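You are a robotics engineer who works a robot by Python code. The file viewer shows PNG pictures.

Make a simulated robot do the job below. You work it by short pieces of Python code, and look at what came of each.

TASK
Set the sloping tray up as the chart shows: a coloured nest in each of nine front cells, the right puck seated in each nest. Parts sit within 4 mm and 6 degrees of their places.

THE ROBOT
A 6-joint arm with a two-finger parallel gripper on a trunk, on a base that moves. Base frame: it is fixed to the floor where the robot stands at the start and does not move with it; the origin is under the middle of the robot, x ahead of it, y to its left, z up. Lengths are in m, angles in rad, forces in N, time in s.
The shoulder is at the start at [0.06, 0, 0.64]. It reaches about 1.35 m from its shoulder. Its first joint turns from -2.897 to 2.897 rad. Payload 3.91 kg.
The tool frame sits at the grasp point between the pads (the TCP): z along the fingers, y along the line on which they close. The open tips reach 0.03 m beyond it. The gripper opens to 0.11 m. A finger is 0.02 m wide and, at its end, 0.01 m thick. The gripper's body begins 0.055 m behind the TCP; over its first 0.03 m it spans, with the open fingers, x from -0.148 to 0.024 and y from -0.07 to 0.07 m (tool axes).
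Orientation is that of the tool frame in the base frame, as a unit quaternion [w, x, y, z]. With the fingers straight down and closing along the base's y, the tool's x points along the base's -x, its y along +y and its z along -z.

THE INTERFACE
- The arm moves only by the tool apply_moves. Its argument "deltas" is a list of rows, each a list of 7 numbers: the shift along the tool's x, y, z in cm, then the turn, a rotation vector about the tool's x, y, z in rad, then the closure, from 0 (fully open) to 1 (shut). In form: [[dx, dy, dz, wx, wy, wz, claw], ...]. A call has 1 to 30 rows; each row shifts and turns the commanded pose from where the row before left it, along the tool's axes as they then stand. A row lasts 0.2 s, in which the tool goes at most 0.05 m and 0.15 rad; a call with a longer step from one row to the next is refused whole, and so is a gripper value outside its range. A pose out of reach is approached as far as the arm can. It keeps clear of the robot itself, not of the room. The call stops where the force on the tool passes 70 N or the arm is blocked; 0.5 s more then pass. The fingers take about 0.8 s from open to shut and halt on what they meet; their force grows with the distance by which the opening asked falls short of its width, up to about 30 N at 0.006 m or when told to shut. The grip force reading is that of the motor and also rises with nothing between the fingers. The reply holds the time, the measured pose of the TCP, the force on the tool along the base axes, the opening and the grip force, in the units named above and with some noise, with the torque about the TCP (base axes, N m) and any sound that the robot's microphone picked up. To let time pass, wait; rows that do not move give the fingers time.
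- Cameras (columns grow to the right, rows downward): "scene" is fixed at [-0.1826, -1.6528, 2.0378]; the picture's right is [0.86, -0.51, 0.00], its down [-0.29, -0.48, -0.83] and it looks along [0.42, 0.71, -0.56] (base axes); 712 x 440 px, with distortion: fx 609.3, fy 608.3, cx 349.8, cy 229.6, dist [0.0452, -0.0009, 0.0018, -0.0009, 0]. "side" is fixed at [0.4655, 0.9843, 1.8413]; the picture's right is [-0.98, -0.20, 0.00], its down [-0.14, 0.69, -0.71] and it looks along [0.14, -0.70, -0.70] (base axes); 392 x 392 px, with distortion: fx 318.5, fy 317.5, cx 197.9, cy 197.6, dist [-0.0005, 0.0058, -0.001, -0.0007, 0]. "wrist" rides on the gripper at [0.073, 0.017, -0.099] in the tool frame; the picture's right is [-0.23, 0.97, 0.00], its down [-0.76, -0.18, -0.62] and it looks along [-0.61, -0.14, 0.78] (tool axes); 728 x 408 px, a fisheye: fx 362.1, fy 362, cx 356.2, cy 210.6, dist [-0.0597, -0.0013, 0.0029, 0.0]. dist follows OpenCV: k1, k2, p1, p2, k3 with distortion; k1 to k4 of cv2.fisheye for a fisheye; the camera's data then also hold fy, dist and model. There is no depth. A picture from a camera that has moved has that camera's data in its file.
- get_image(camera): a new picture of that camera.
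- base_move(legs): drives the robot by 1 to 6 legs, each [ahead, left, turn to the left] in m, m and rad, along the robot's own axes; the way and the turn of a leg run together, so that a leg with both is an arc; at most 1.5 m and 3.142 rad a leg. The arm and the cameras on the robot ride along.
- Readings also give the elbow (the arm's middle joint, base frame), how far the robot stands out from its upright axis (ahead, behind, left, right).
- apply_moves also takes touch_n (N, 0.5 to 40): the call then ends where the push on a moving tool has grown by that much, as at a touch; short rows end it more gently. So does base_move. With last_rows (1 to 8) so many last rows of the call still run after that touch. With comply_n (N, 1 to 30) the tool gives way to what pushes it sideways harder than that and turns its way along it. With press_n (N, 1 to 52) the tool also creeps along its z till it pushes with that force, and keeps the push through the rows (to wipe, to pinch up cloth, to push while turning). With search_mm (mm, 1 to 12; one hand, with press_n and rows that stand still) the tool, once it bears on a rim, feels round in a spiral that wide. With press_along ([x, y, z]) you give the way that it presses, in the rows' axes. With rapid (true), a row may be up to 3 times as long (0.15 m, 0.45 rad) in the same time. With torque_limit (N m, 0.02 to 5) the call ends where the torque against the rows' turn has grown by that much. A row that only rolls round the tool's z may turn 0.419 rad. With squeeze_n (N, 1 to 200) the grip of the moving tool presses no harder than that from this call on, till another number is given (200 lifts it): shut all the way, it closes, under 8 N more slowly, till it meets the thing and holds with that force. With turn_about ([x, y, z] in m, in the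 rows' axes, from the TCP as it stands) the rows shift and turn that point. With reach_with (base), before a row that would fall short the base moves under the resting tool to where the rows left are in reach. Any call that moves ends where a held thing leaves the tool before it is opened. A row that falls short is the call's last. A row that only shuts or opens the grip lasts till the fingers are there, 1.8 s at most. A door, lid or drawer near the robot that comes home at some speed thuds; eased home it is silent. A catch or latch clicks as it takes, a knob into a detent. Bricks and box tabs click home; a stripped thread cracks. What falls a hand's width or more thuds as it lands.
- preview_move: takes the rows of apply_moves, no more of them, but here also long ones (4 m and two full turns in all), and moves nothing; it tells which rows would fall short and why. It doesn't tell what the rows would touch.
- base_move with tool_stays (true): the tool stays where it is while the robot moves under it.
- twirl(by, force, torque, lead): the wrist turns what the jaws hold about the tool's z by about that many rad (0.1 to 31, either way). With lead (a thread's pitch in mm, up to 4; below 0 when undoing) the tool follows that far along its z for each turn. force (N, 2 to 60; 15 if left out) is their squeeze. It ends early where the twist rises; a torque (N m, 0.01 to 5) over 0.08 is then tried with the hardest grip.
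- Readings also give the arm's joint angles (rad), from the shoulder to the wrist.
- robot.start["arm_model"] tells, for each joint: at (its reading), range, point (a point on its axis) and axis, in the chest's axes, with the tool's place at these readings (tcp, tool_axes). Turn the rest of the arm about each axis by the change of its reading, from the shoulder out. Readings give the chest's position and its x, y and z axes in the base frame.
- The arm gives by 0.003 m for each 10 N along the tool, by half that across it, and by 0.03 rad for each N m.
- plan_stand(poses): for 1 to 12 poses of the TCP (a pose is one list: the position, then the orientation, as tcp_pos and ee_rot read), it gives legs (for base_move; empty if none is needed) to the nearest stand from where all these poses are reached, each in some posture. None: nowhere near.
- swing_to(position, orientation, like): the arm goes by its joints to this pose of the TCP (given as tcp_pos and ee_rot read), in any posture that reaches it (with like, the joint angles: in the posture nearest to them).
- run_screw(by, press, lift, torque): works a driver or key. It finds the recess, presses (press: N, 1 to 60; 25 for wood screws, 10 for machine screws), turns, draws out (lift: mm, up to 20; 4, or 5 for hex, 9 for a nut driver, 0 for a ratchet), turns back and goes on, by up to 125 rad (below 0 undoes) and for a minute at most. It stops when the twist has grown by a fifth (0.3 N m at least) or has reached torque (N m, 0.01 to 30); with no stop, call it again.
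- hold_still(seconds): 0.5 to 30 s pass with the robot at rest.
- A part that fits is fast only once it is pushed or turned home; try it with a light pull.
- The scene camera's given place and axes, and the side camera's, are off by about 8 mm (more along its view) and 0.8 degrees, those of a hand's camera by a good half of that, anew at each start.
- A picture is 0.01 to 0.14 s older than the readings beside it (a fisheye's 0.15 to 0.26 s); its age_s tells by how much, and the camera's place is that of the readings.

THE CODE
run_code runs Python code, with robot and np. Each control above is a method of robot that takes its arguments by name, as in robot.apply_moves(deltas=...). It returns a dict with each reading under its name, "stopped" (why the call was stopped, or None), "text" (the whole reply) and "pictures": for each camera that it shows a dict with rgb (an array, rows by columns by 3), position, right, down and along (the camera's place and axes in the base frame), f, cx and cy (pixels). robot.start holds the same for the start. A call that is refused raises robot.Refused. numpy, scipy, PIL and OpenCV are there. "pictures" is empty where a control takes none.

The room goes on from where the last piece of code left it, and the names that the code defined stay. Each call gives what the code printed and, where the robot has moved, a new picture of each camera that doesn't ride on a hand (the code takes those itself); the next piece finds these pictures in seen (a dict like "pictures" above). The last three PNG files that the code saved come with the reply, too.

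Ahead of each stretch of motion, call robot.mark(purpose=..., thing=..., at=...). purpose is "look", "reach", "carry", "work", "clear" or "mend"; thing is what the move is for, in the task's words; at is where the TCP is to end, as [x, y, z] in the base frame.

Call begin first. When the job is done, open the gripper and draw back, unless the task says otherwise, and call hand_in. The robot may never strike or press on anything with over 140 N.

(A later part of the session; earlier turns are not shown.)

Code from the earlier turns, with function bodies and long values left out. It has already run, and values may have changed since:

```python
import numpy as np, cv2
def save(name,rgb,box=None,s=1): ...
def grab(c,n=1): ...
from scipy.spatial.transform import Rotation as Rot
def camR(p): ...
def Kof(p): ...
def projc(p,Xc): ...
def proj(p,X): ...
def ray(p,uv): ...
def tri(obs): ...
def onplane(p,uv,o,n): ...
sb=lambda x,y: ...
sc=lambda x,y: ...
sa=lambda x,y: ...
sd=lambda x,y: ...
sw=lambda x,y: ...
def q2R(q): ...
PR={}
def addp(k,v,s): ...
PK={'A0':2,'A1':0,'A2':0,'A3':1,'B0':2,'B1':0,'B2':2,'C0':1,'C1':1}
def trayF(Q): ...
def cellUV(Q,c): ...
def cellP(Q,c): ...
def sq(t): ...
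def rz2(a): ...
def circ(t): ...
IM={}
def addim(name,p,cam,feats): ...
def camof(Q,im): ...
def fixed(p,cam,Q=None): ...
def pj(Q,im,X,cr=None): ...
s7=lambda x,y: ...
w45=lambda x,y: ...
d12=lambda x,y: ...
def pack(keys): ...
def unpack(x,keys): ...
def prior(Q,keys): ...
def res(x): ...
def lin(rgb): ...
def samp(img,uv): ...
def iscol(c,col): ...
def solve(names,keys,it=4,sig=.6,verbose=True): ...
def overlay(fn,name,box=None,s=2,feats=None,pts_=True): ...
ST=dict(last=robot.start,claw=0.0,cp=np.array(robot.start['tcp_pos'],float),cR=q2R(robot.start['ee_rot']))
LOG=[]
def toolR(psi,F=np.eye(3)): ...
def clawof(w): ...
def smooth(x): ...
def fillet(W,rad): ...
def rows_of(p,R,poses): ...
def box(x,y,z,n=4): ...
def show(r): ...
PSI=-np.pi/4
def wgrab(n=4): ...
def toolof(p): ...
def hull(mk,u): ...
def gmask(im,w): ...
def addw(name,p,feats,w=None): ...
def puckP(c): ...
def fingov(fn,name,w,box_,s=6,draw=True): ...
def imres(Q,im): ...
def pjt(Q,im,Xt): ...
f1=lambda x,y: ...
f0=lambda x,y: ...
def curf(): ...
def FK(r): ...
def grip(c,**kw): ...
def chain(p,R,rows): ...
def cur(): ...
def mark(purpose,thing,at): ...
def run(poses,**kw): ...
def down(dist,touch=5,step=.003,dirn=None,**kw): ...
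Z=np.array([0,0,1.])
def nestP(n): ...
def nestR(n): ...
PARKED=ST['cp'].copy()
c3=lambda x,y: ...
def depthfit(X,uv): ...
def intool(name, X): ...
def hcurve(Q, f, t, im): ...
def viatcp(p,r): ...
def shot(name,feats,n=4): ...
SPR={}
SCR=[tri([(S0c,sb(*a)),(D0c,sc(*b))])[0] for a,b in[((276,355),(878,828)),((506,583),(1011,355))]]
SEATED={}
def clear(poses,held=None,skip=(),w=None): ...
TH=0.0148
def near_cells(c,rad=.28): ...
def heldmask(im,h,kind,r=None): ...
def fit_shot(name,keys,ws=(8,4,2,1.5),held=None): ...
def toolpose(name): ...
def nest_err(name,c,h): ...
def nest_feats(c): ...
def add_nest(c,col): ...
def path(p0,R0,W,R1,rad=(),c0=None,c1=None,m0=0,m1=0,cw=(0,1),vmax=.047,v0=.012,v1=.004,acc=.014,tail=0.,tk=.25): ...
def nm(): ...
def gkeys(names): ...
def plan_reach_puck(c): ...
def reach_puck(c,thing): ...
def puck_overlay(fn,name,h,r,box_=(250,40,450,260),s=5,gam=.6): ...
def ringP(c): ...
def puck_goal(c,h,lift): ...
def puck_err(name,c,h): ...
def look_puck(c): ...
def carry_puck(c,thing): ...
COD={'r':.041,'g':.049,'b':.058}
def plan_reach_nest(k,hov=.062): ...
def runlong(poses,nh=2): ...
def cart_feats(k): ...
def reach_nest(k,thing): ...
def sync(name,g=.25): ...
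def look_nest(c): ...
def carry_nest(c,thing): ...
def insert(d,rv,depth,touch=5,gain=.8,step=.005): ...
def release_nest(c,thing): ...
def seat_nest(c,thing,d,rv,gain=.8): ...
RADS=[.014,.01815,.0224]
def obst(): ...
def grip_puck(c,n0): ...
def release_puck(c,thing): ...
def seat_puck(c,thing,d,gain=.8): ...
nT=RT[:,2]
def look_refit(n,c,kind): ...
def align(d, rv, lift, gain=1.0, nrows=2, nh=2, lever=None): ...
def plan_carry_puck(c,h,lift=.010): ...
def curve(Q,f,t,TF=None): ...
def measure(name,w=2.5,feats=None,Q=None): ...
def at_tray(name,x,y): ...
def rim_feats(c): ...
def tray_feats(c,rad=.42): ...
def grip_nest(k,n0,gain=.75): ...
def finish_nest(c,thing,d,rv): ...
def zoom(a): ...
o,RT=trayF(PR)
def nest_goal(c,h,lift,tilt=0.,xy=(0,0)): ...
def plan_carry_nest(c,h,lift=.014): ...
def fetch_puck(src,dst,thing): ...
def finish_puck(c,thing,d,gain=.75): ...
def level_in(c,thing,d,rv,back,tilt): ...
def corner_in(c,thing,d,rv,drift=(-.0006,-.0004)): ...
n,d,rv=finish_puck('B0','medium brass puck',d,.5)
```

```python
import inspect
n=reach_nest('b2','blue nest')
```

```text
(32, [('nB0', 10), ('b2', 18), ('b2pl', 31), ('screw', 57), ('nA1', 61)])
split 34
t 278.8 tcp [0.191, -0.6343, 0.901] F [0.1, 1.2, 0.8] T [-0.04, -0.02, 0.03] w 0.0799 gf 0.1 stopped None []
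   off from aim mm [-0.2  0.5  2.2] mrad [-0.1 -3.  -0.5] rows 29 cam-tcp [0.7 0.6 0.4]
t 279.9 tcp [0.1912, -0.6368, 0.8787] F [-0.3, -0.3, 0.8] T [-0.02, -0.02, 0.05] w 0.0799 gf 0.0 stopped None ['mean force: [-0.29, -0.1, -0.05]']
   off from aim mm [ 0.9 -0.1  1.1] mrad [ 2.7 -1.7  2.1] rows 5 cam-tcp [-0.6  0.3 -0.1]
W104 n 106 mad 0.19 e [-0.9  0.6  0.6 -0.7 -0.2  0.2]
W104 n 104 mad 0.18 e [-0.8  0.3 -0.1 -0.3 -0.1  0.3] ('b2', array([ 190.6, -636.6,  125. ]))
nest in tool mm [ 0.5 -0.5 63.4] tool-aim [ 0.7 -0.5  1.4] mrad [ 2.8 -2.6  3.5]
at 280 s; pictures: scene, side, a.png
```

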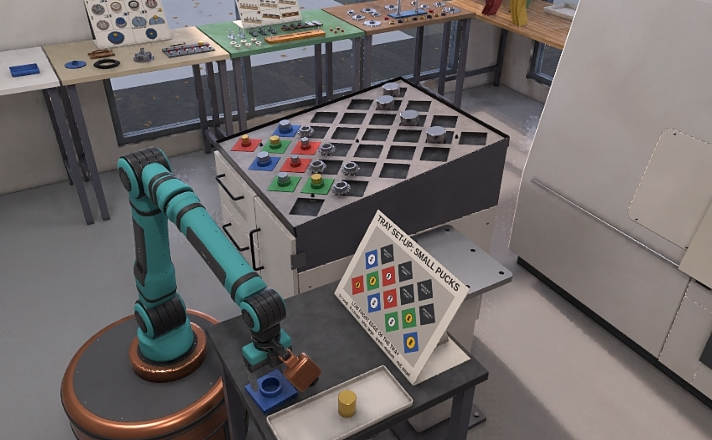

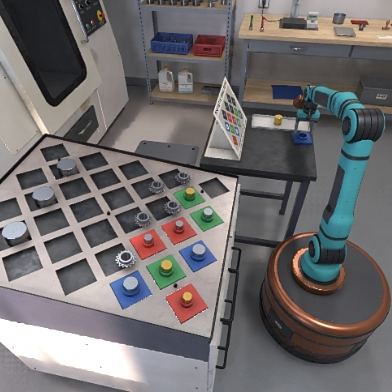

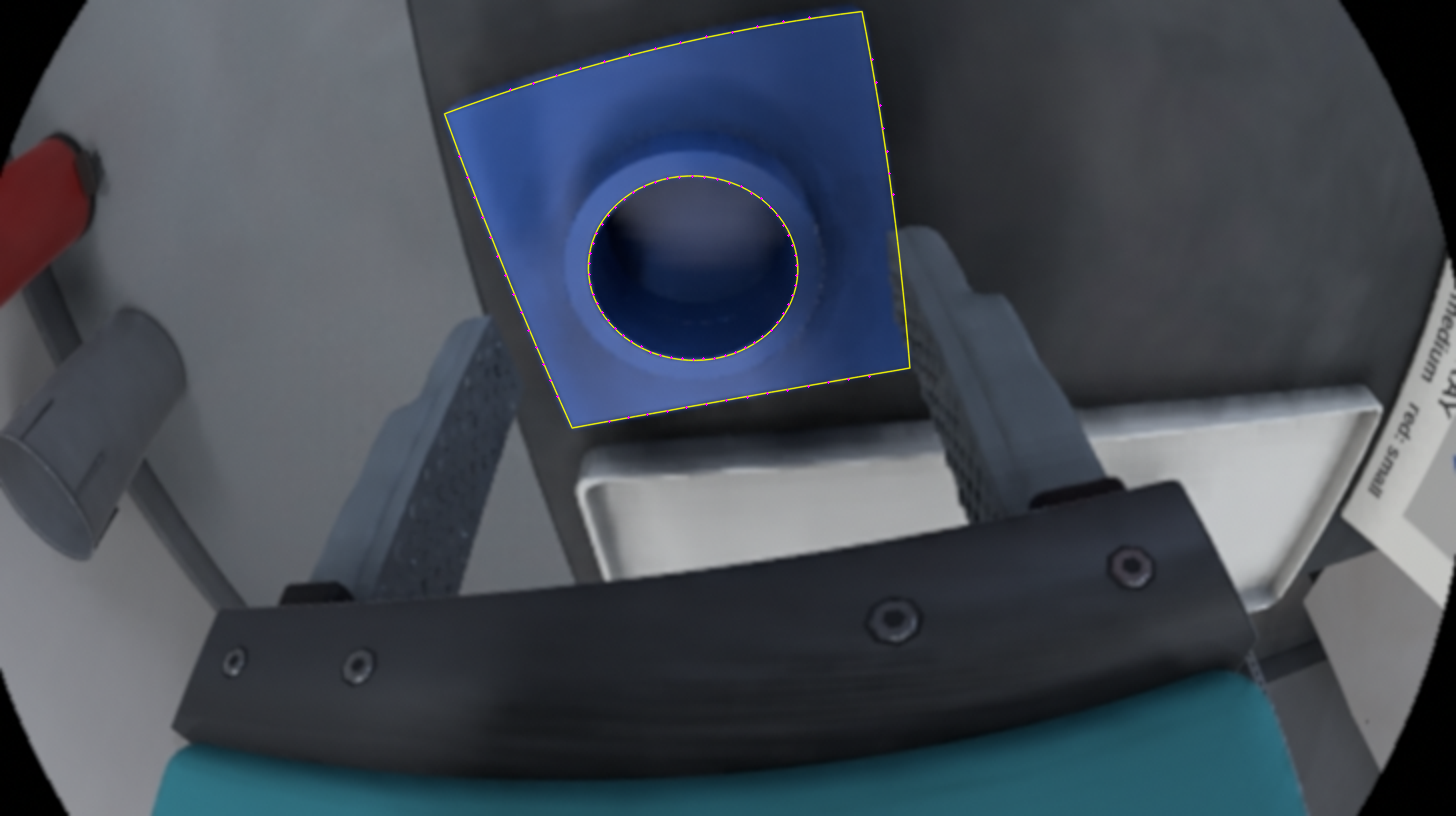

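```python
n=grip_nest('b2',n)
h,col=ST['held']; poses=plan_carry_nest('A3',h); print(clear(poses,'nest',w=COD[col]))
print(robot.preview_move(deltas=rows_of(ST['cp'],ST['cR'],poses)[:30])['text'][:300])
for p,R,c in poses: print(np.round(p,3), round(float((p-o)@nT),3))
print([ (k,np.round(X,3)) for k,X in SPR.items()], np.round(SCR,3))
```

```text
t 282.1 tcp [0.1909, -0.6372, 0.8485] F [0.2, 0.9, 0.4] T [-0.04, -0.14, 0.03] w 0.057 gf 30.4 stopped None ['mean force: [-0.15, 0.07, 0.16]']
   off from aim mm [ 0.3 -0.6 -1.1] mrad [ 1.5 -2.9  4.2] rows 5 cam-tcp [0.  2.2 1.4]
W105 n 81 mad 0.19 e [ 0.  0. -0.  0. -0.  0.] ('hb2', array([ 0.3, -0.1, 32.7,  1.8, -2.7,  2.3]))
   sync mrad [ 3.  -3.4  4. ]
(23, [('rim', 4), ('screw', 9), ('teethC3', 32), ('sprC3', 46), ('nB2', 57)])
every row is in reach
[ 0.192 -0.637  0.866] 0.013
[ 0.192 -0.637  0.897] 0.043
[ 0.2   -0.623  0.936] 0.081
[ 0.219 -0.587  0.961] 0.103
[ 0.241 -0.547  0.973] 0.113
[ 0.264 -0.505  0.981] 0.117
[ 0.287 -0.464  0.988] 0.122
[ 0.31  -0.422  0.995] 0.126
[ 0.332 -0.38   1.002] 0.131
[ 0.356 -0.339  1.009] 0.135
[ 0.38  -0.298  1.015] 0.138
[ 0.405 -0.258  1.021] 0.141
[ 0.432 -0.218  1.027] 0.143
[ 0.459 -0.18   1.031] 0.143
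[ 0.489 -0.142  1.034] 0.143
[ 0.521 -0.106  1.036] 0.141
[ 0.551 -0.071  1.038] 0.139
[ 0.576 -0.045  1.029] 0.127
[ 0.59  -0.032  1.008] 0.105
[ 0.593 -0.031  0.988] 0.085
[ 0.594 -0.031  0.977] 0.073
[ 0.595 -0.031  0.97 ] 0.066
[ 0.596 -0.031  0.965] 0.061
[('D0', array([0.829, 0.421, 0.965])), ('D1', array([0.828, 0.24 , 0.964])), ('C2', array([0.738, 0.151, 0.954])), ('D2', array([0.828, 0.059, 0.965])), ('C3', array([ 0.738, -0.03 ,  0.955]))] [[0.649 0.471 0.918]
 [0.647 0.014 0.918]]
at 282 s; pictures: scene, side, c.png
```

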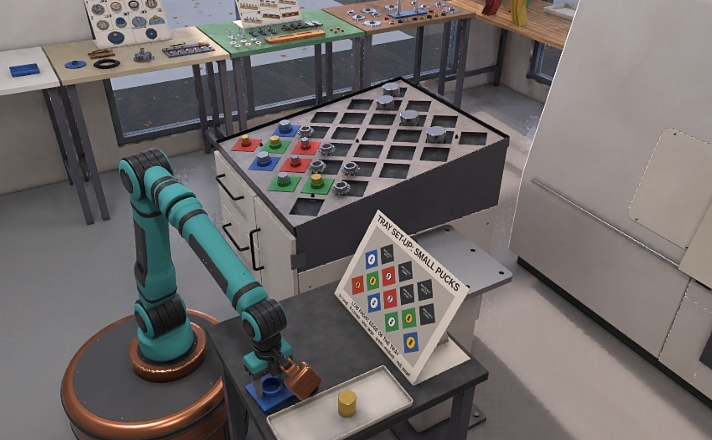

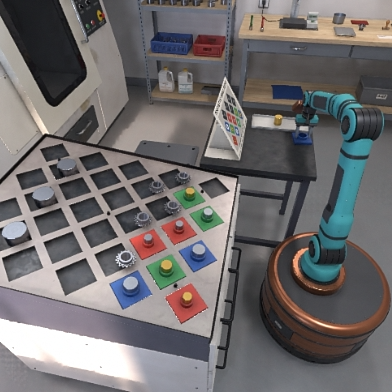

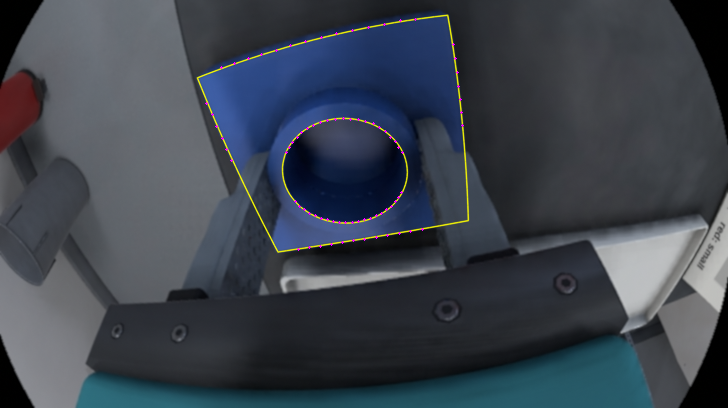

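```python
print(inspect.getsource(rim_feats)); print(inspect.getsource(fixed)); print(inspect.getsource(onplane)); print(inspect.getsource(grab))
img=grab('scene',6)
print(type(img))
```

```text
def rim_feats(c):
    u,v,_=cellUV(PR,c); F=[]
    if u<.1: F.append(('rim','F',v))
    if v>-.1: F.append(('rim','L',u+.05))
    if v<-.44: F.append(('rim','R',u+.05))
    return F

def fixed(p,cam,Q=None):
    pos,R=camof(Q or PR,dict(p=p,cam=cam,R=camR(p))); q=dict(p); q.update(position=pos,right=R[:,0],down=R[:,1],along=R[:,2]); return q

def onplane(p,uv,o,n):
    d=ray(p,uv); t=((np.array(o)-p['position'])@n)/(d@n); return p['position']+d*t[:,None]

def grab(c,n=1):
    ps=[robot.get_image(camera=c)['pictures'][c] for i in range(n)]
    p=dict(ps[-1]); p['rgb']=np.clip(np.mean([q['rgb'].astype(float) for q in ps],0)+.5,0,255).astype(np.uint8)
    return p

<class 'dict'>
at 282 s; pictures: none, as the robot has not moved
```

```python
import cv2
from PIL import Image
print({k:np.round(v,4) for k,v in PR.items() if 'rim' in k.lower()})
q=fixed(img,'S'); K=6
x0,y0,x1,y1=250,160,380,270
im=cv2.resize(img['rgb'][y0:y1,x0:x1],None,fx=K,fy=K,interpolation=cv2.INTER_CUBIC).copy()
def dr(X,col):
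    u=proj(q,np.array(X)); u=(np.array(u)[:,:2]-[x0,y0]+.5)*K-.5
    cv2.polylines(im,[np.round(u).astype(np.int32)],False,col,1,cv2.LINE_AA)
def onT(x,y,h): 
    z=o[2]-((x-o[0])*nT[0]+(y-o[1])*nT[1])/nT[2]; return np.array([x,y,z])+nT*h
for y,col in [(-.1,(255,255,0)),(-.12,(0,255,0)),(-.14,(0,255,255))]:
    dr([onT(x,y,0) for x in np.linspace(.5,.8,10)],col)
p,R,_=poses[-1]
dr([p+R@np.array([a*.049,b*.049,.049]) for a,b in[(1,1),(1,-1),(-1,-1),(-1,1),(1,1)]],(255,0,0))
Image.fromarray(im).save('z.png')
```

```text
{'rim': array([-0.0921,  0.0918, -0.6387])}
at 282 s; pictures: z.png
```

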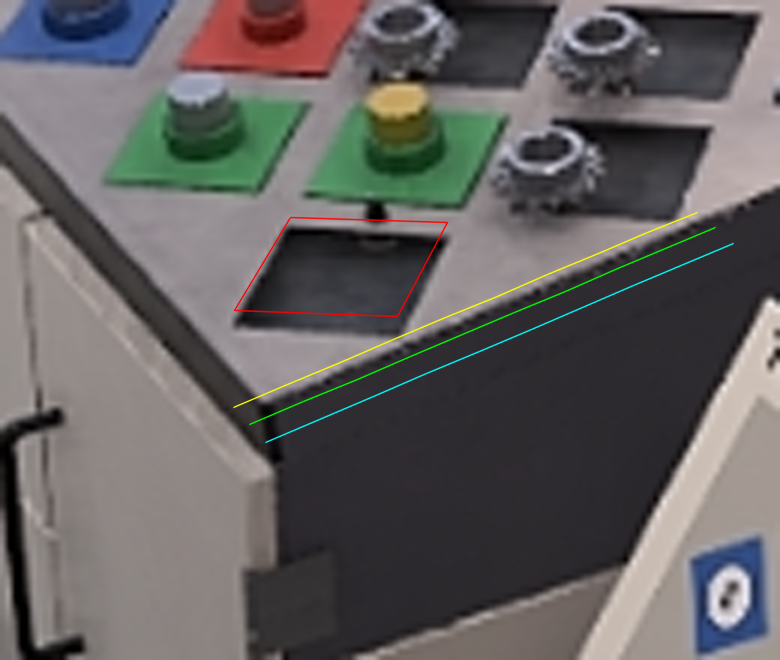

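```python
mark('carry','blue nest',nest_goal('A3',h,-.013)[0]); runlong(poses); n,d,rv=look_nest('A3')
```

```text
t 287.2 tcp [0.5954, -0.0305, 0.9654] F [-1.1, 1.4, -1.7] T [0.01, -0.01, 0.01] w 0.057 gf 29.9 stopped None ['mean force: [-0.4, -0.19, -2.54]']
   off from aim mm [-0.4  0.6  0.3] mrad [-0.4  4.1 -6.5] rows 25 cam-tcp [0.7 0.8 1.1]
W106 n 251 mad 0.21 e [ 0.4  0.7 -0.7  0.1  1.   0.9] ('hb2', array([ 0. , -0.1, 33.2,  1.4, -2.6,  1.3]))
nest underside vs cell (tool axes) mm [ -0.5  -0.9 -14.2] mrad [ 47.1 -41.2   5.5]
at 287 s; pictures: scene, side, a.png
```

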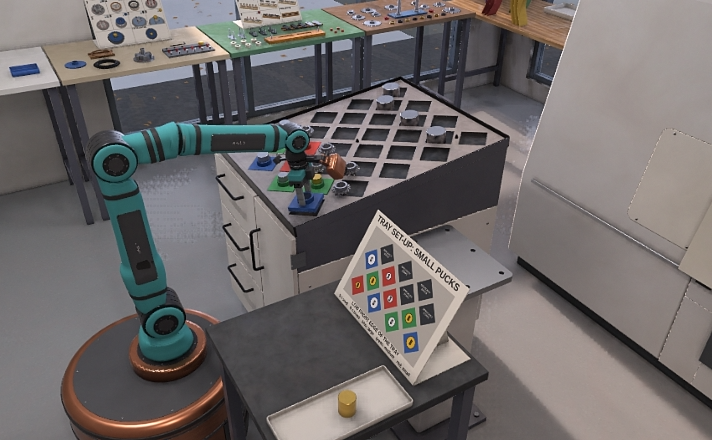

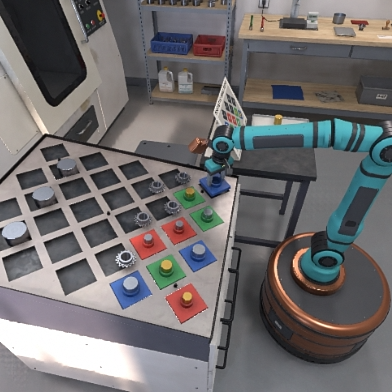

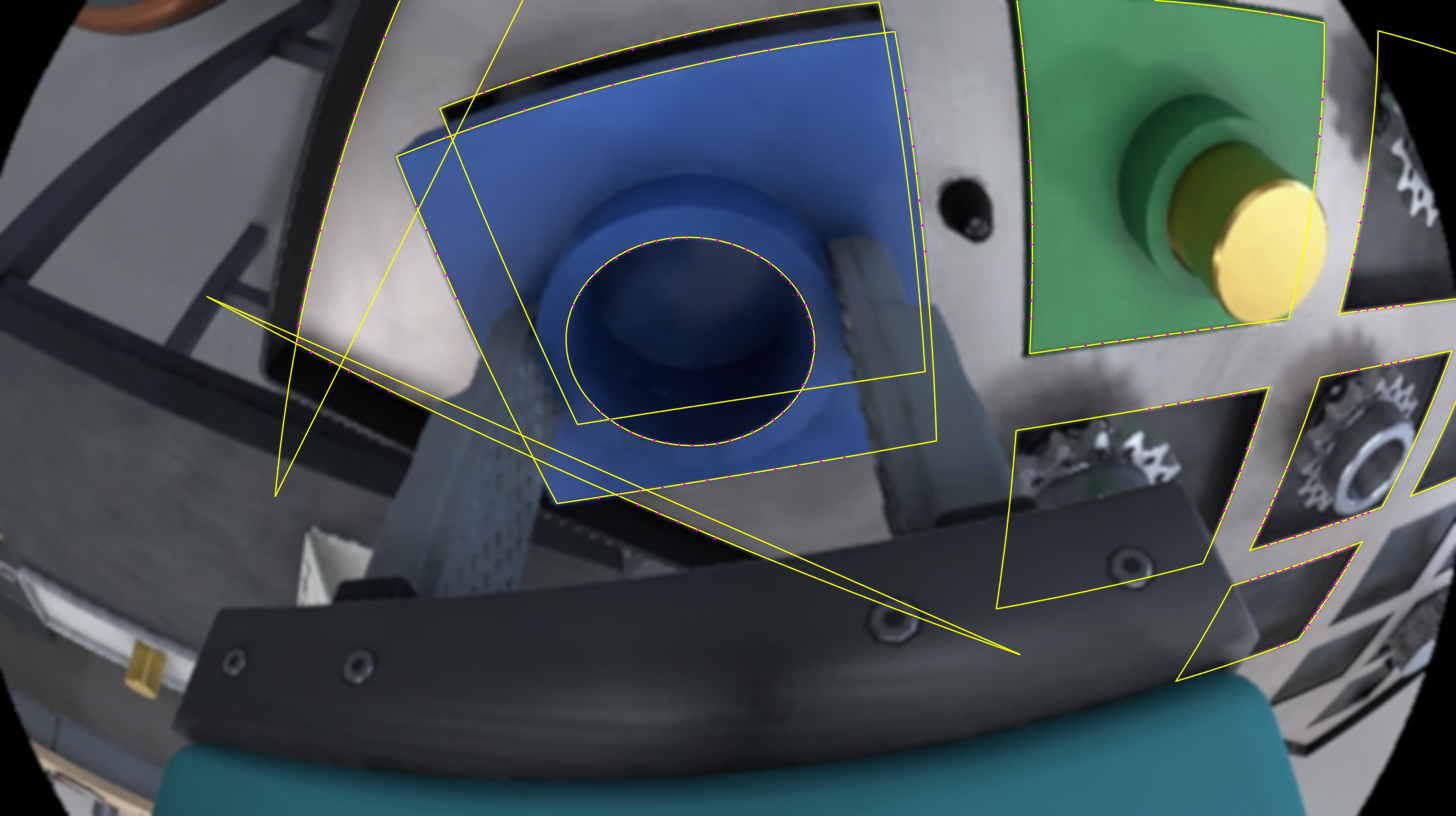

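```python
n,d,rv=corner_in('A3','blue nest',d,rv)
```

```text
t 290.3 tcp [0.5986, -0.0309, 0.9391] F [-1.2, -1.8, -1.7] T [0.01, 0.02, -0.08] w 0.057 gf 29.2 stopped stopped in row 11: the force on the tool changed by as much as was asked; the commanded pose now lies on the row's line, as far along as the tool got []
   off from aim mm [-0.4  1.2  0.3] mrad [-3.5  2.  -6.4] rows 11 cam-tcp [ 0.1  0.7 -1. ]
W107 n 238 mad 0.16 e [ 1.6  1.6 -0.2  0.7  0.5  0.1] ('hb2', array([ 0.1, -0.2, 33.2,  2.9,  2.2,  2.6]))
nest underside vs cell (tool axes) mm [ 0.4  1.  12.3] mrad [ 3.   1.7 -0.4]
t 291.0 tcp [0.5982, -0.0313, 0.9391] F [-0.3, -0.6, -0.3] T [0.0, 0.01, 0.02] w 0.075 gf 0.0 stopped None ['mean force: [-0.21, -0.4, -0.49]']
W108 n 240 mad 0.24 e [ 2.1  1.7 -0.8  0.8  0.6 -0. ] ('nA3', array([ 0.5,  0.9, -0.4])) ('tz', array([1.9]))
   sync mrad [-2.1  4.5 -5.6]
at 291 s; pictures: scene, side, a.png
```

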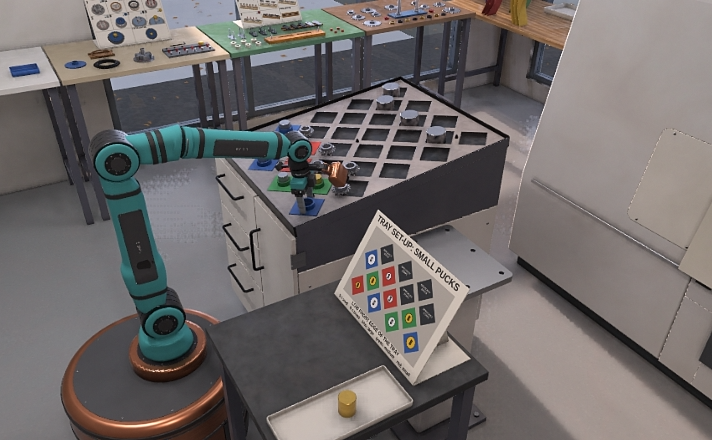

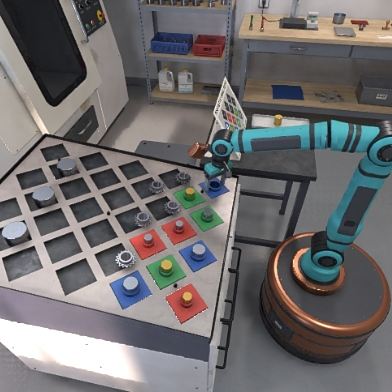

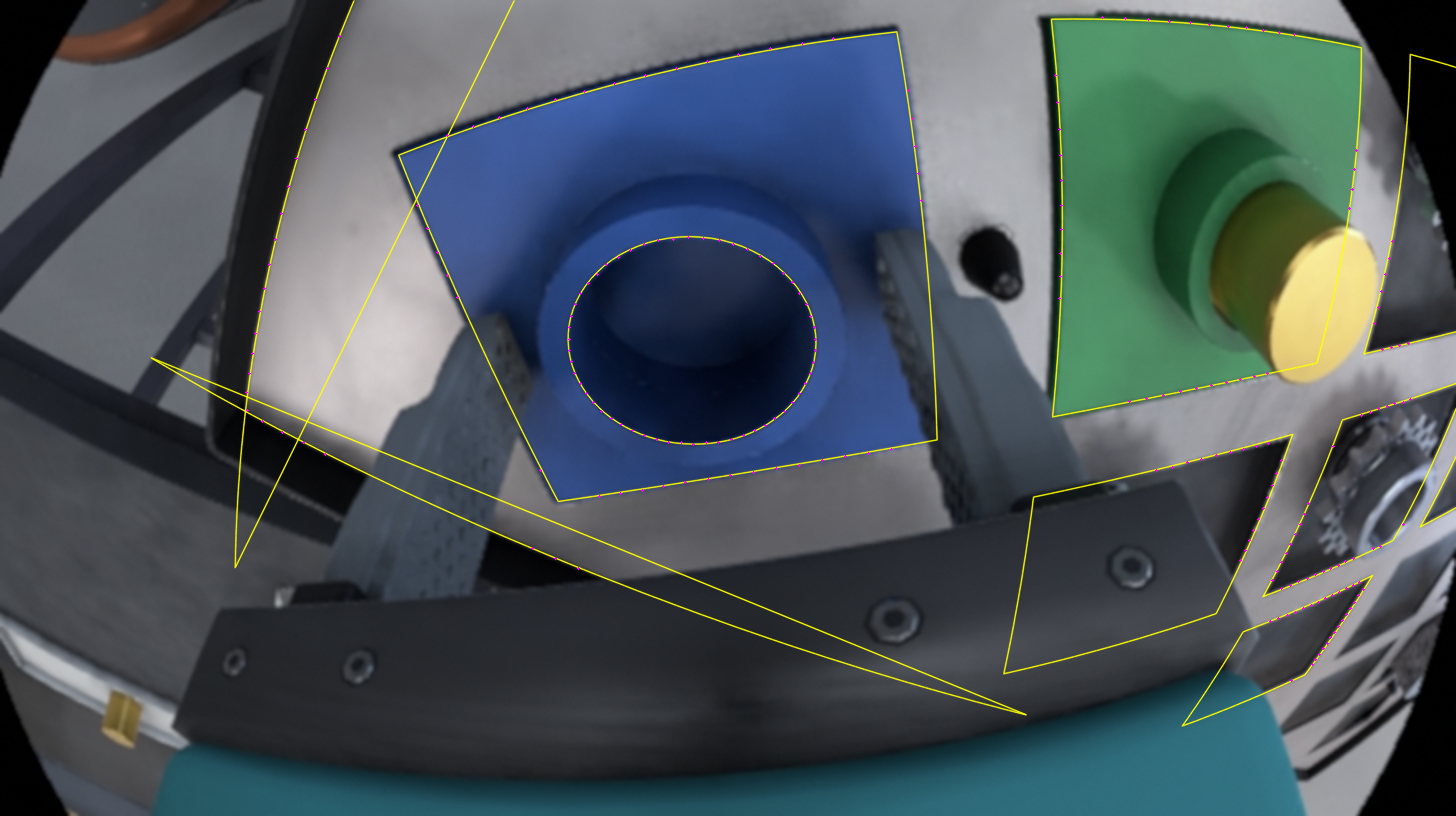

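```python
PT=np.array([.3294,-.7808,.851])
outs=[]
for cam,key,K,hw in[('scene','S',10,30),('side','D',15,20)]:
    g=grab(cam,8); q=fixed(g,key); c=proj(q,PT-Z*.02)[0][:2]; x0,y0=int(c[0])-hw,int(c[1])-hw
    im=cv2.resize(g['rgb'][y0:y0+2*hw,x0:x0+2*hw],None,fx=K,fy=K,interpolation=cv2.INTER_CUBIC).copy()
    for z in(0,-.048):
        X=PT+np.c_[circ(np.linspace(0,4,41))*.0224,np.full(41,z)]
        u=(proj(q,X)[:,:2]-[x0,y0]+.5)*K-.5; cv2.polylines(im,[np.round(u).astype(np.int32)],False,(255,0,0),1,cv2.LINE_AA)
    outs.append(im)
Image.fromarray(np.hstack(outs)).save('z.png')
p0,R0=ST['cp'],ST['cR']; tgt=PARKED.copy(); hh=(p0-o)@nT
poses=path(p0,R0,[p0+nT*(.115-hh),np.array([.42,-.25,1.0]),tgt+Z*.11,tgt],toolR(-np.pi/2),rad=[(.035,.08),(.2,.2),(.1,.05)],c1=clawof(.0448+.024),cw=(.2,.7),m0=.06,m1=.1,acc=.012,tail=.03,tk=.3)
print(clear(poses,skip=['parked']))
print(robot.preview_move(deltas=rows_of(ST['cp'],ST['cR'],poses)[:30])['text'][:300])
for p,R,c in poses: print(np.round(p,3), round(c,3))
```

```text
(27, [('screw', 7), ('nA3', 7), ('nB2', 54), ('sB2', 61), ('teethC3', 64)])
every row is in reach
[ 0.597 -0.03   0.957] 0.318
[ 0.593 -0.03   0.985] 0.318
[ 0.574 -0.051  1.01 ] 0.318
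[ 0.546 -0.086  1.013] 0.318
[ 0.518 -0.122  1.011] 0.318
[ 0.491 -0.159  1.008] 0.322
[ 0.467 -0.197  1.005] 0.327
[ 0.447 -0.238  1.002] 0.333
[ 0.43  -0.28   0.999] 0.338
[ 0.415 -0.323  0.997] 0.343
[ 0.403 -0.367  0.995] 0.349
[ 0.393 -0.412  0.992] 0.354
[ 0.385 -0.456  0.99 ] 0.359
[ 0.377 -0.501  0.988] 0.365
[ 0.369 -0.546  0.986] 0.37
[ 0.362 -0.591  0.984] 0.375
[ 0.354 -0.636  0.982] 0.375
[ 0.346 -0.681  0.979] 0.375
[ 0.339 -0.725  0.974] 0.375
[ 0.333 -0.762  0.96 ] 0.375
[ 0.33  -0.78   0.934] 0.375
[ 0.329 -0.781  0.91 ] 0.375
[ 0.329 -0.781  0.894] 0.375
[ 0.329 -0.781  0.883] 0.375
[ 0.329 -0.781  0.875] 0.375
[ 0.329 -0.781  0.869] 0.375
[ 0.329 -0.781  0.865] 0.375
at 291 s; pictures: scene, side, z.png
```

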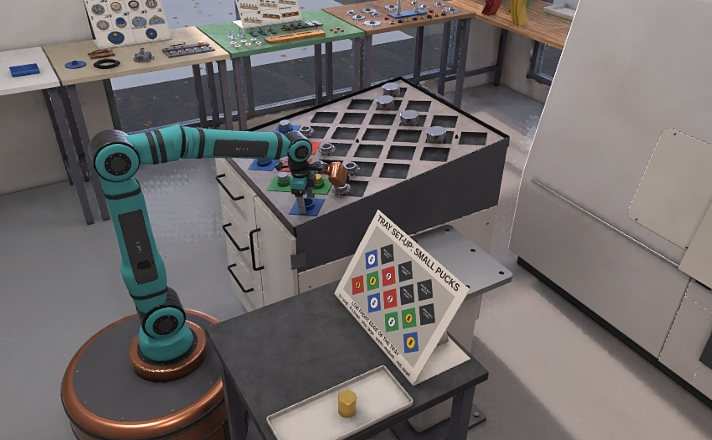

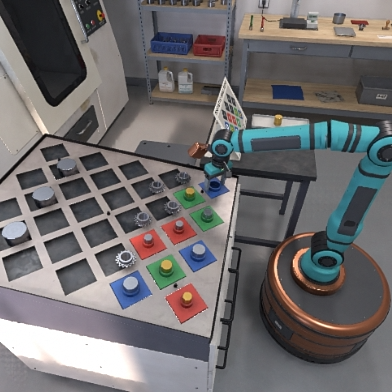

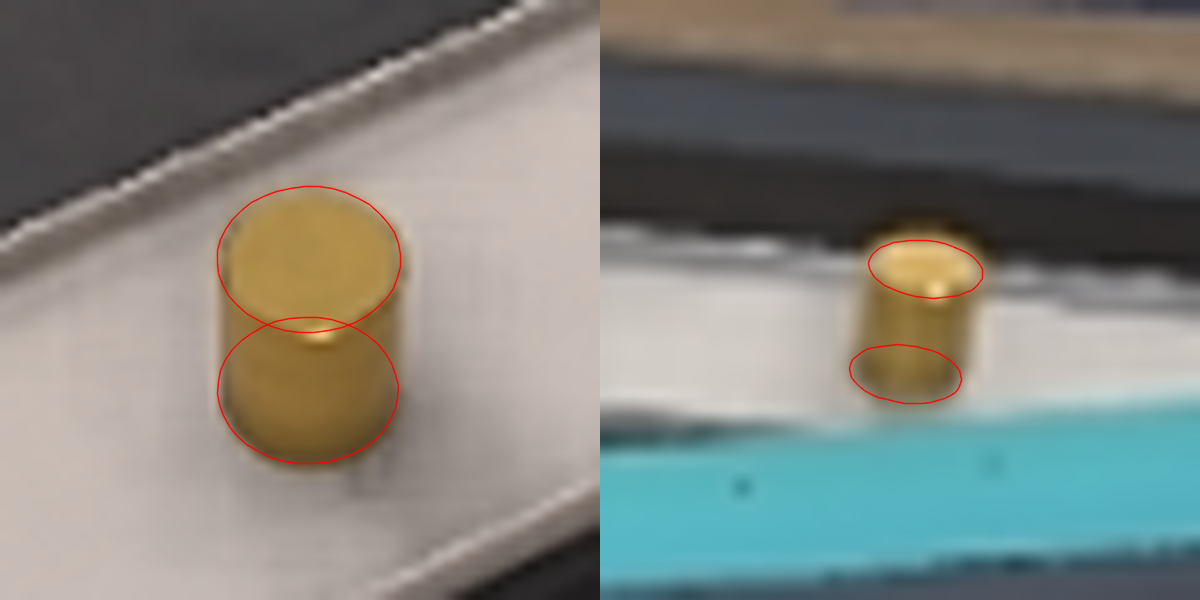

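```python
mark('reach','large brass puck',tgt); runlong(poses,1)
addp('hpP',[-.0005,0,.0139,0,0,0],[.003,.003,.002,.001,.001,.001])
n=nm(); shot(n,[('hptop','hpP',RADS[2])]); fit_shot(n,['hpP'],ws=(9,6,3,1.5),held=('hpP','puck',RADS[2])); puck_overlay('c.png',n,'hpP',RADS[2])
Image.fromarray(IM[n]['p']['rgb']).save('a.png')
```

```text
t 296.9 tcp [0.3284, -0.7825, 0.8661] F [-0.8, 0.8, -0.1] T [0.01, -0.02, -0.03] w 0.0686 gf 0.1 stopped None []
   off from aim mm [-1.  -1.7  1.4] mrad [ 3.3 -1.3  3. ] rows 28 cam-tcp [ 0.3 -0.9  2.6]
W109 n 50 mad 0.33 e [ 0.  0.  0.  0.  0. -0.] ('hpP', array([-2.8, -0.3, 16.4, -0.1,  0.3, -0. ]))
at 297 s; pictures: scene, side, c.png, a.png
```

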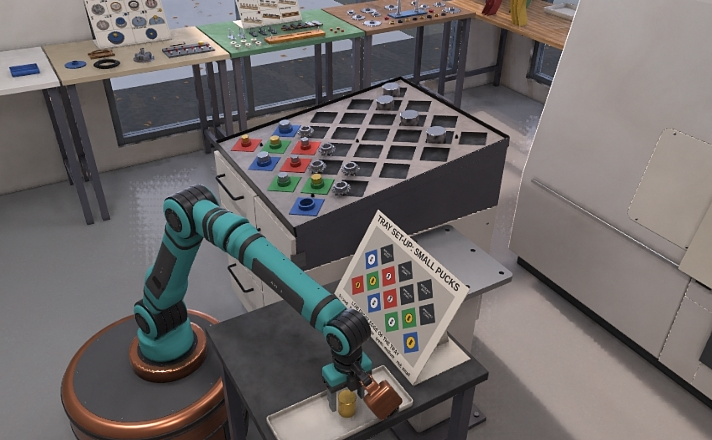

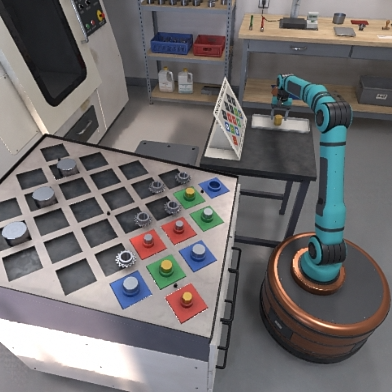

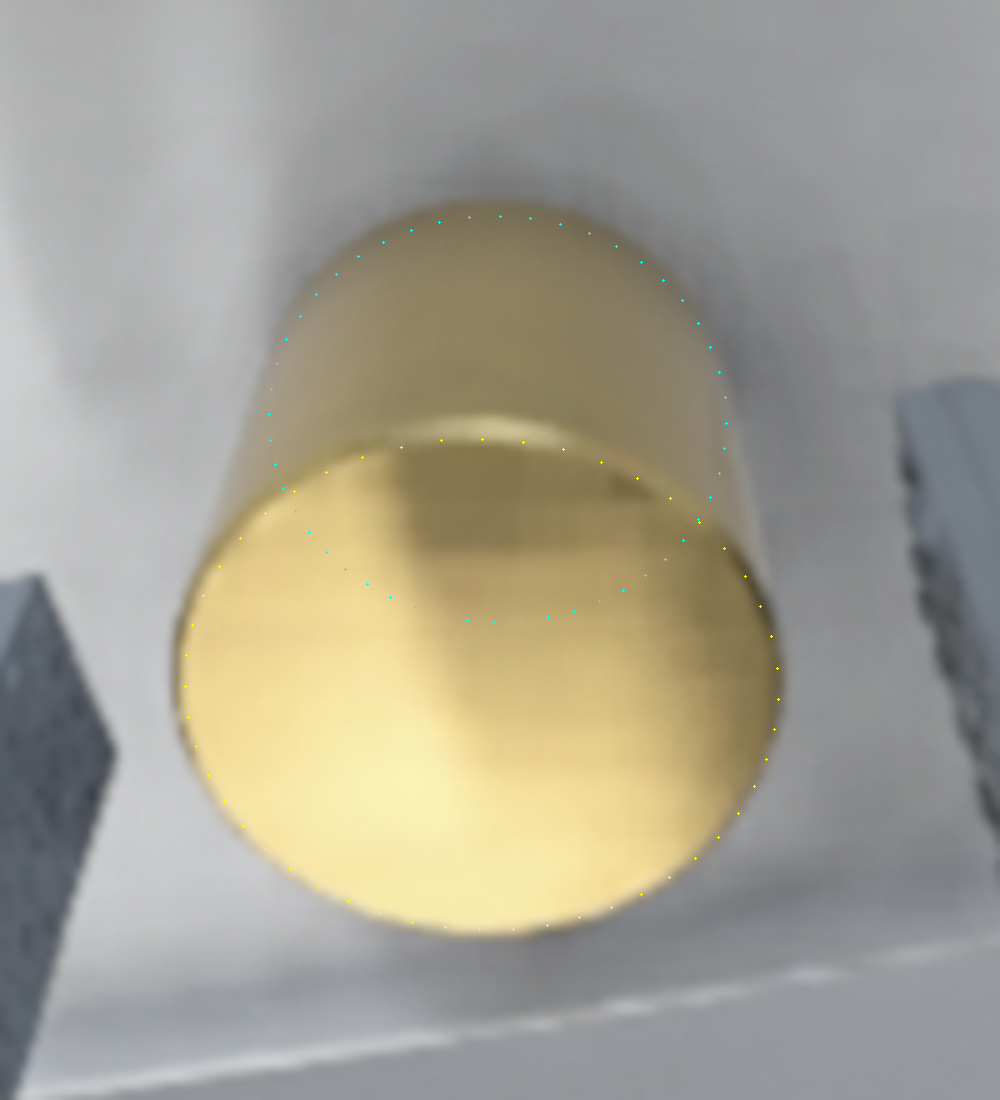

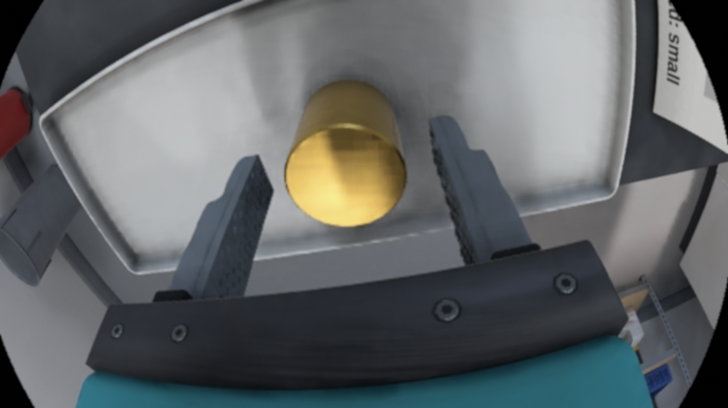

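```python
r=grip(1.0); print(r['gripper_width'])
PARKED0=PARKED.copy(); PARKED=None; rad=RADS[2]; h='hpP'
addp(h,[-.001,0,.0148,0,0,0],[.002,.00015,.001,.001,.001,.001])
n=nm(); shot(n,[('hptop',h,rad)],8); fit_shot(n,[h],ws=(4,2,1.5),held=(h,'puck',rad)); puck_overlay('c.png',n,h,rad); ST['held']=(h,rad)
print({k:np.round(v*1000,1) for k,v in PR.items() if k.startswith('hp')})
```

```text
t 298.0 tcp [0.3285, -0.7827, 0.8657] F [-0.1, 1.4, 0.0] T [0.03, 0.0, -0.01] w 0.0442 gf 29.7 stopped None ['mean force: [-0.5, 0.05, -0.3]']
0.0442
W110 n 31 mad 0.59 e [ 0. -0.  0.  0.  0. -0.] ('hpP', array([-2.2, -0.3, 15.3,  0.2,  0.2, -0. ]))
{'hpC1': array([ 1.3, -0.1, 10.1,  0.1,  4.4,  0. ]), 'hpA1': array([ 2.4,  0. , 13.8,  0.1, -4.5,  0. ]), 'hpA0': array([-0.7, -0.2, 13.9,  0. ,  1.6, -0. ]), 'hpB1': array([ 1.1,  0. , 14.4, -1.9,  4.2,  0. ]), 'hpA2': array([ 1.9, -0. , 16.4,  0. , -2.4,  0. ]), 'hpC0': array([ 0.7, -0.1, 14.4,  0.1,  0.1,  0. ]), 'hpB0': array([-0.1, -0. , 12.7, -0. , -1.2, -0. ]), 'hpA3': array([ 2.6, -0. , 14. ,  0.1,  1.1,  0. ]), 'hpP': array([-2.2, -0.3, 15.3,  0.2,  0.2, -0. ])}
at 298 s; pictures: scene, side, c.png
```

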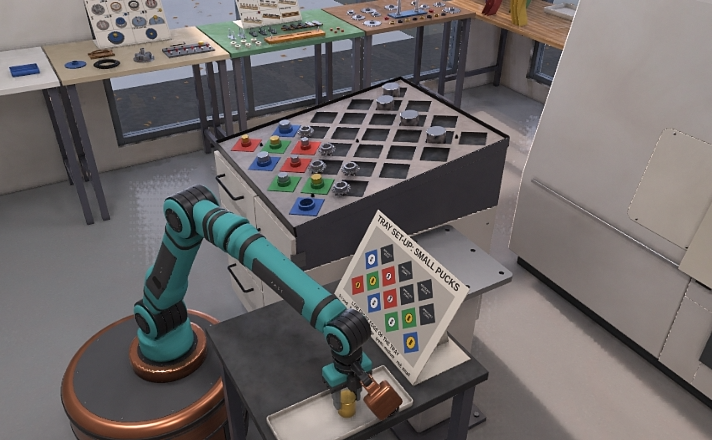

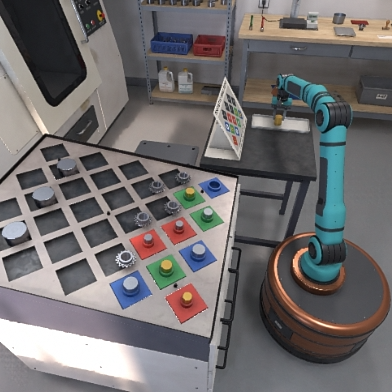

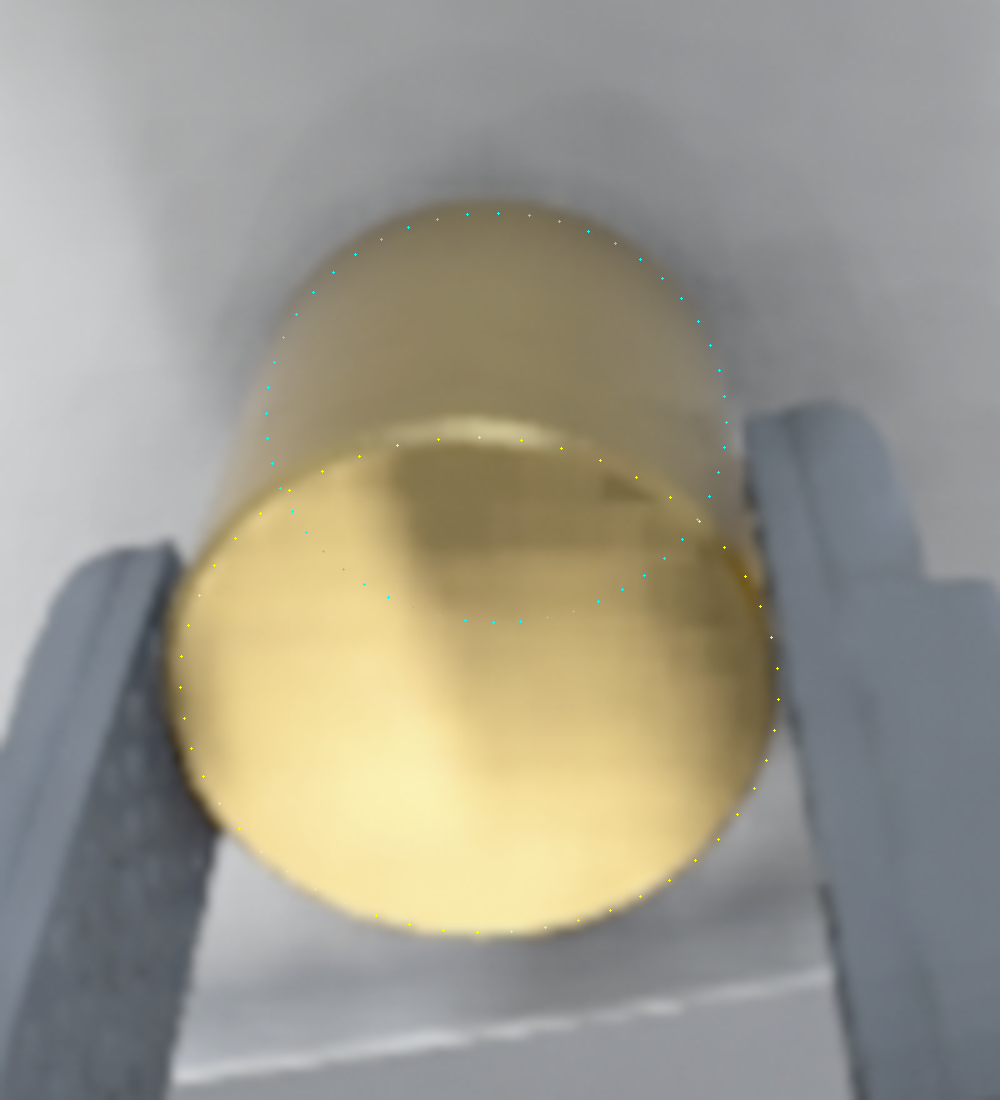

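```python
L={}
for k,im in IM.items():
    for f in im['feats']:
        if f[0]=='hptop': L.setdefault(f[1],[]).append(k)
print(L)
T=[]
for hh_,k in [('hpA3',L['hpA3'][0]),('hpA3',L['hpA3'][-1]),('hpC0',L['hpC0'][0]),('hpC0',L['hpC0'][1]),('hpA1',L['hpA1'][0]),('hpA1',L['hpA1'][1])]:
    puck_overlay('t.png',k,hh_,RADS[2],box_=(270,60,420,240),s=4); T.append(np.array(Image.open('t.png')))
Image.fromarray(np.vstack([np.hstack(T[:3]),np.hstack(T[3:])])).save('z.png')
import os; os.remove('t.png')
```

```text
{'hpC1': ['W14', 'W15', 'W16'], 'hpA1': ['W24', 'W25', 'W26'], 'hpA0': ['W36', 'W37', 'W38', 'W39'], 'hpB1': ['W52', 'W53', 'W54', 'W55', 'W56'], 'hpA2': ['W64', 'W65', 'W66', 'W67'], 'hpC0': ['W75', 'W76', 'W77', 'W78'], 'hpB0': ['W88', 'W89', 'W90', 'W91'], 'hpA3': ['W99', 'W100', 'W101', 'W102'], 'hpP': ['W109', 'W110']}
at 298 s; pictures: z.png
```

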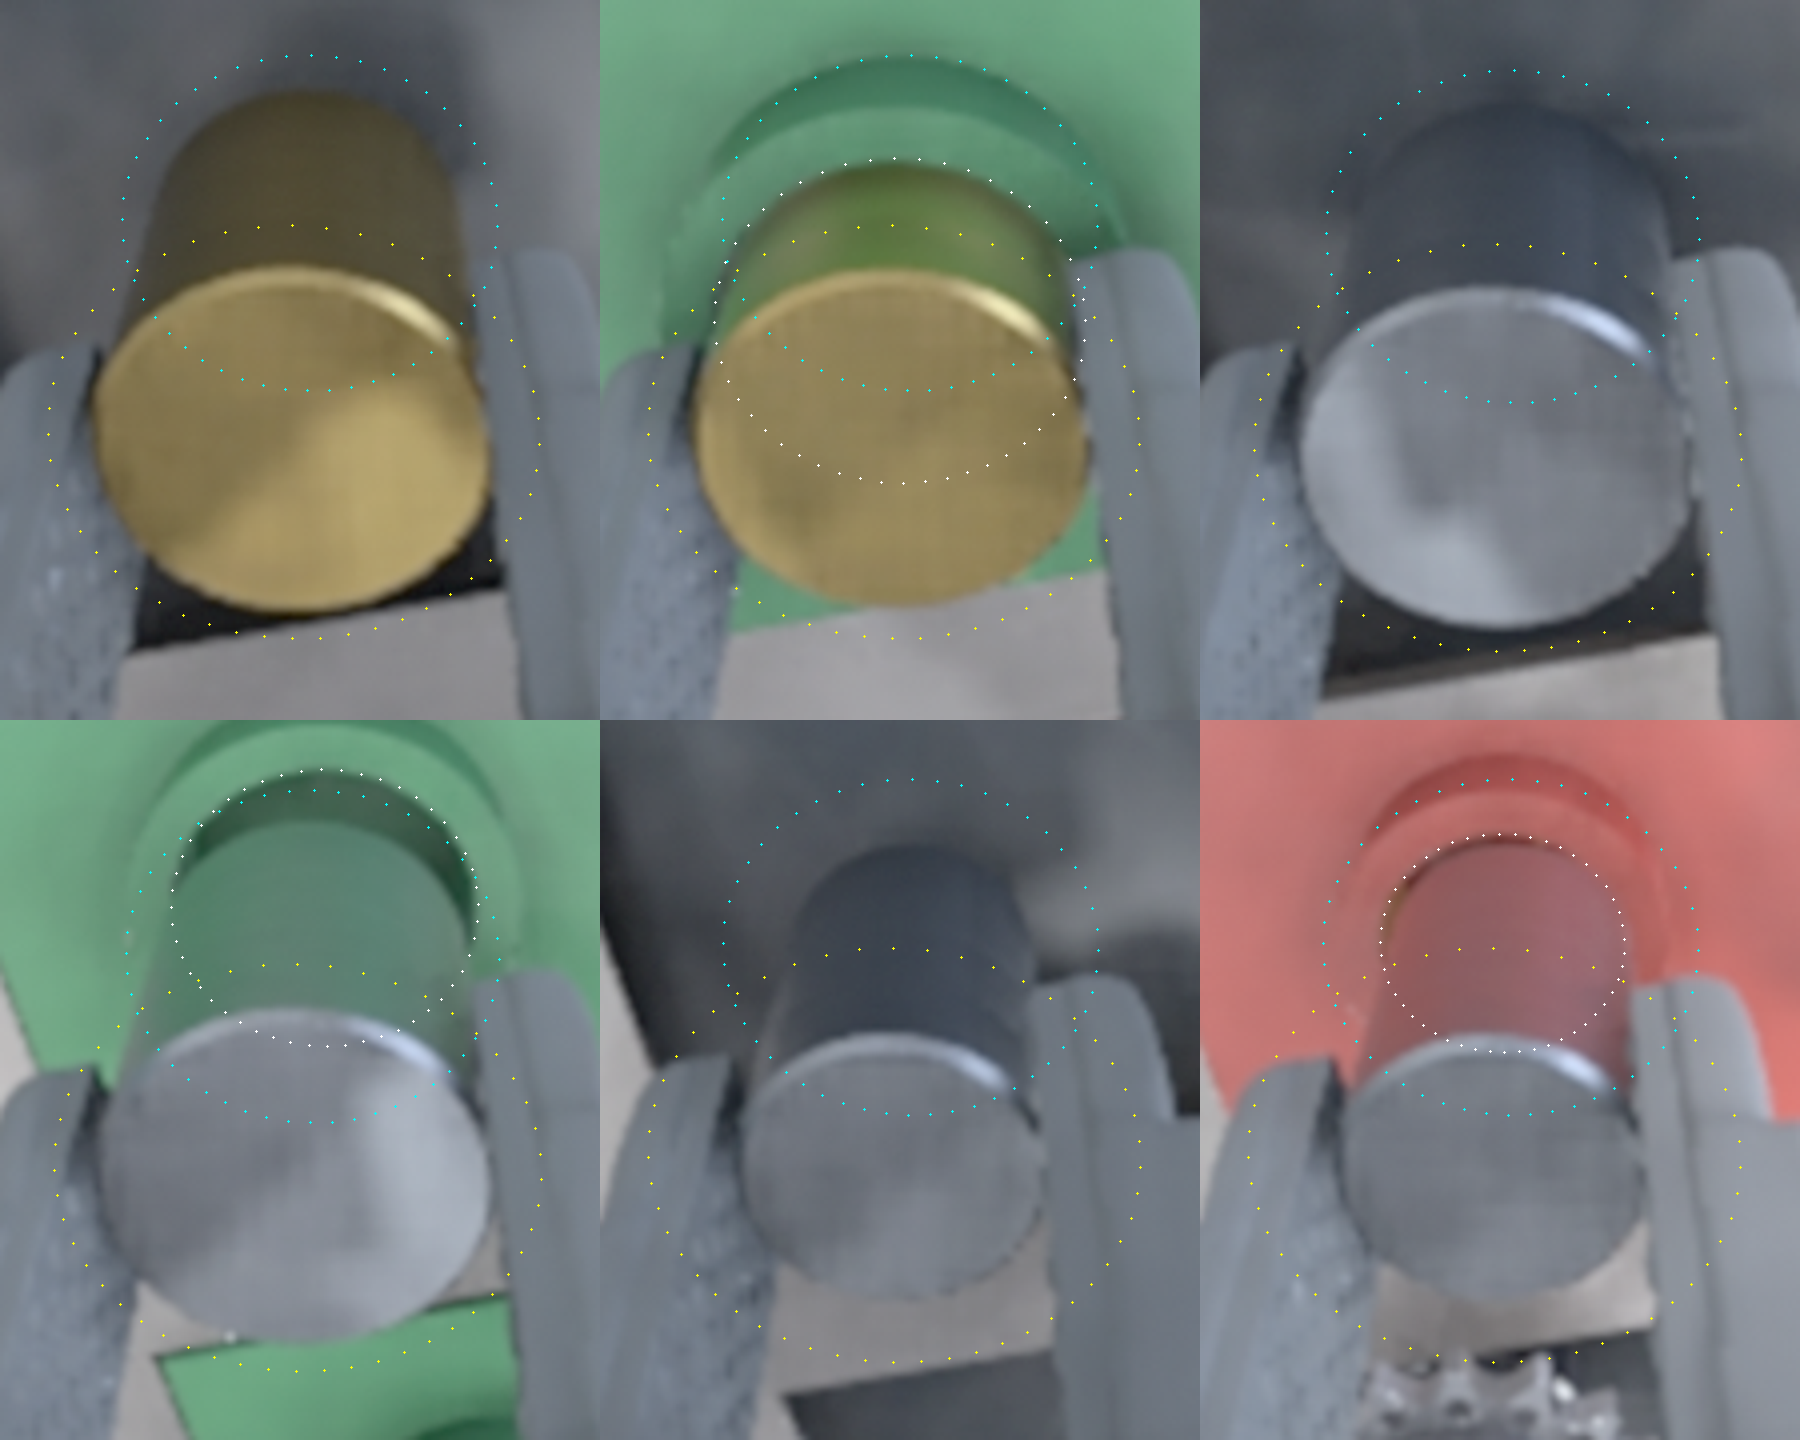

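```python
print(PK)
big=[c for c in PK if PK[c]==2 and 'hp'+c in L]; print(big)
T=[]
for c in big:
    for k in (L['hp'+c][0],L['hp'+c][1]):
        puck_overlay('t.png',k,'hp'+c,RADS[2],box_=(270,60,420,240),s=4); T.append(np.array(Image.open('t.png')))
T=(T+[T[0]*0]*6)[:6]
Image.fromarray(np.vstack([np.hstack(T[0::2]),np.hstack(T[1::2])])).save('z.png'); os.remove('t.png')
print(PR['rin'])
```

```text
{'A0': 2, 'A1': 0, 'A2': 0, 'A3': 1, 'B0': 2, 'B1': 0, 'B2': 2, 'C0': 1, 'C1': 1}
['A0', 'B0']
[0.0152 0.0192 0.0232]
at 298 s; pictures: z.png
```

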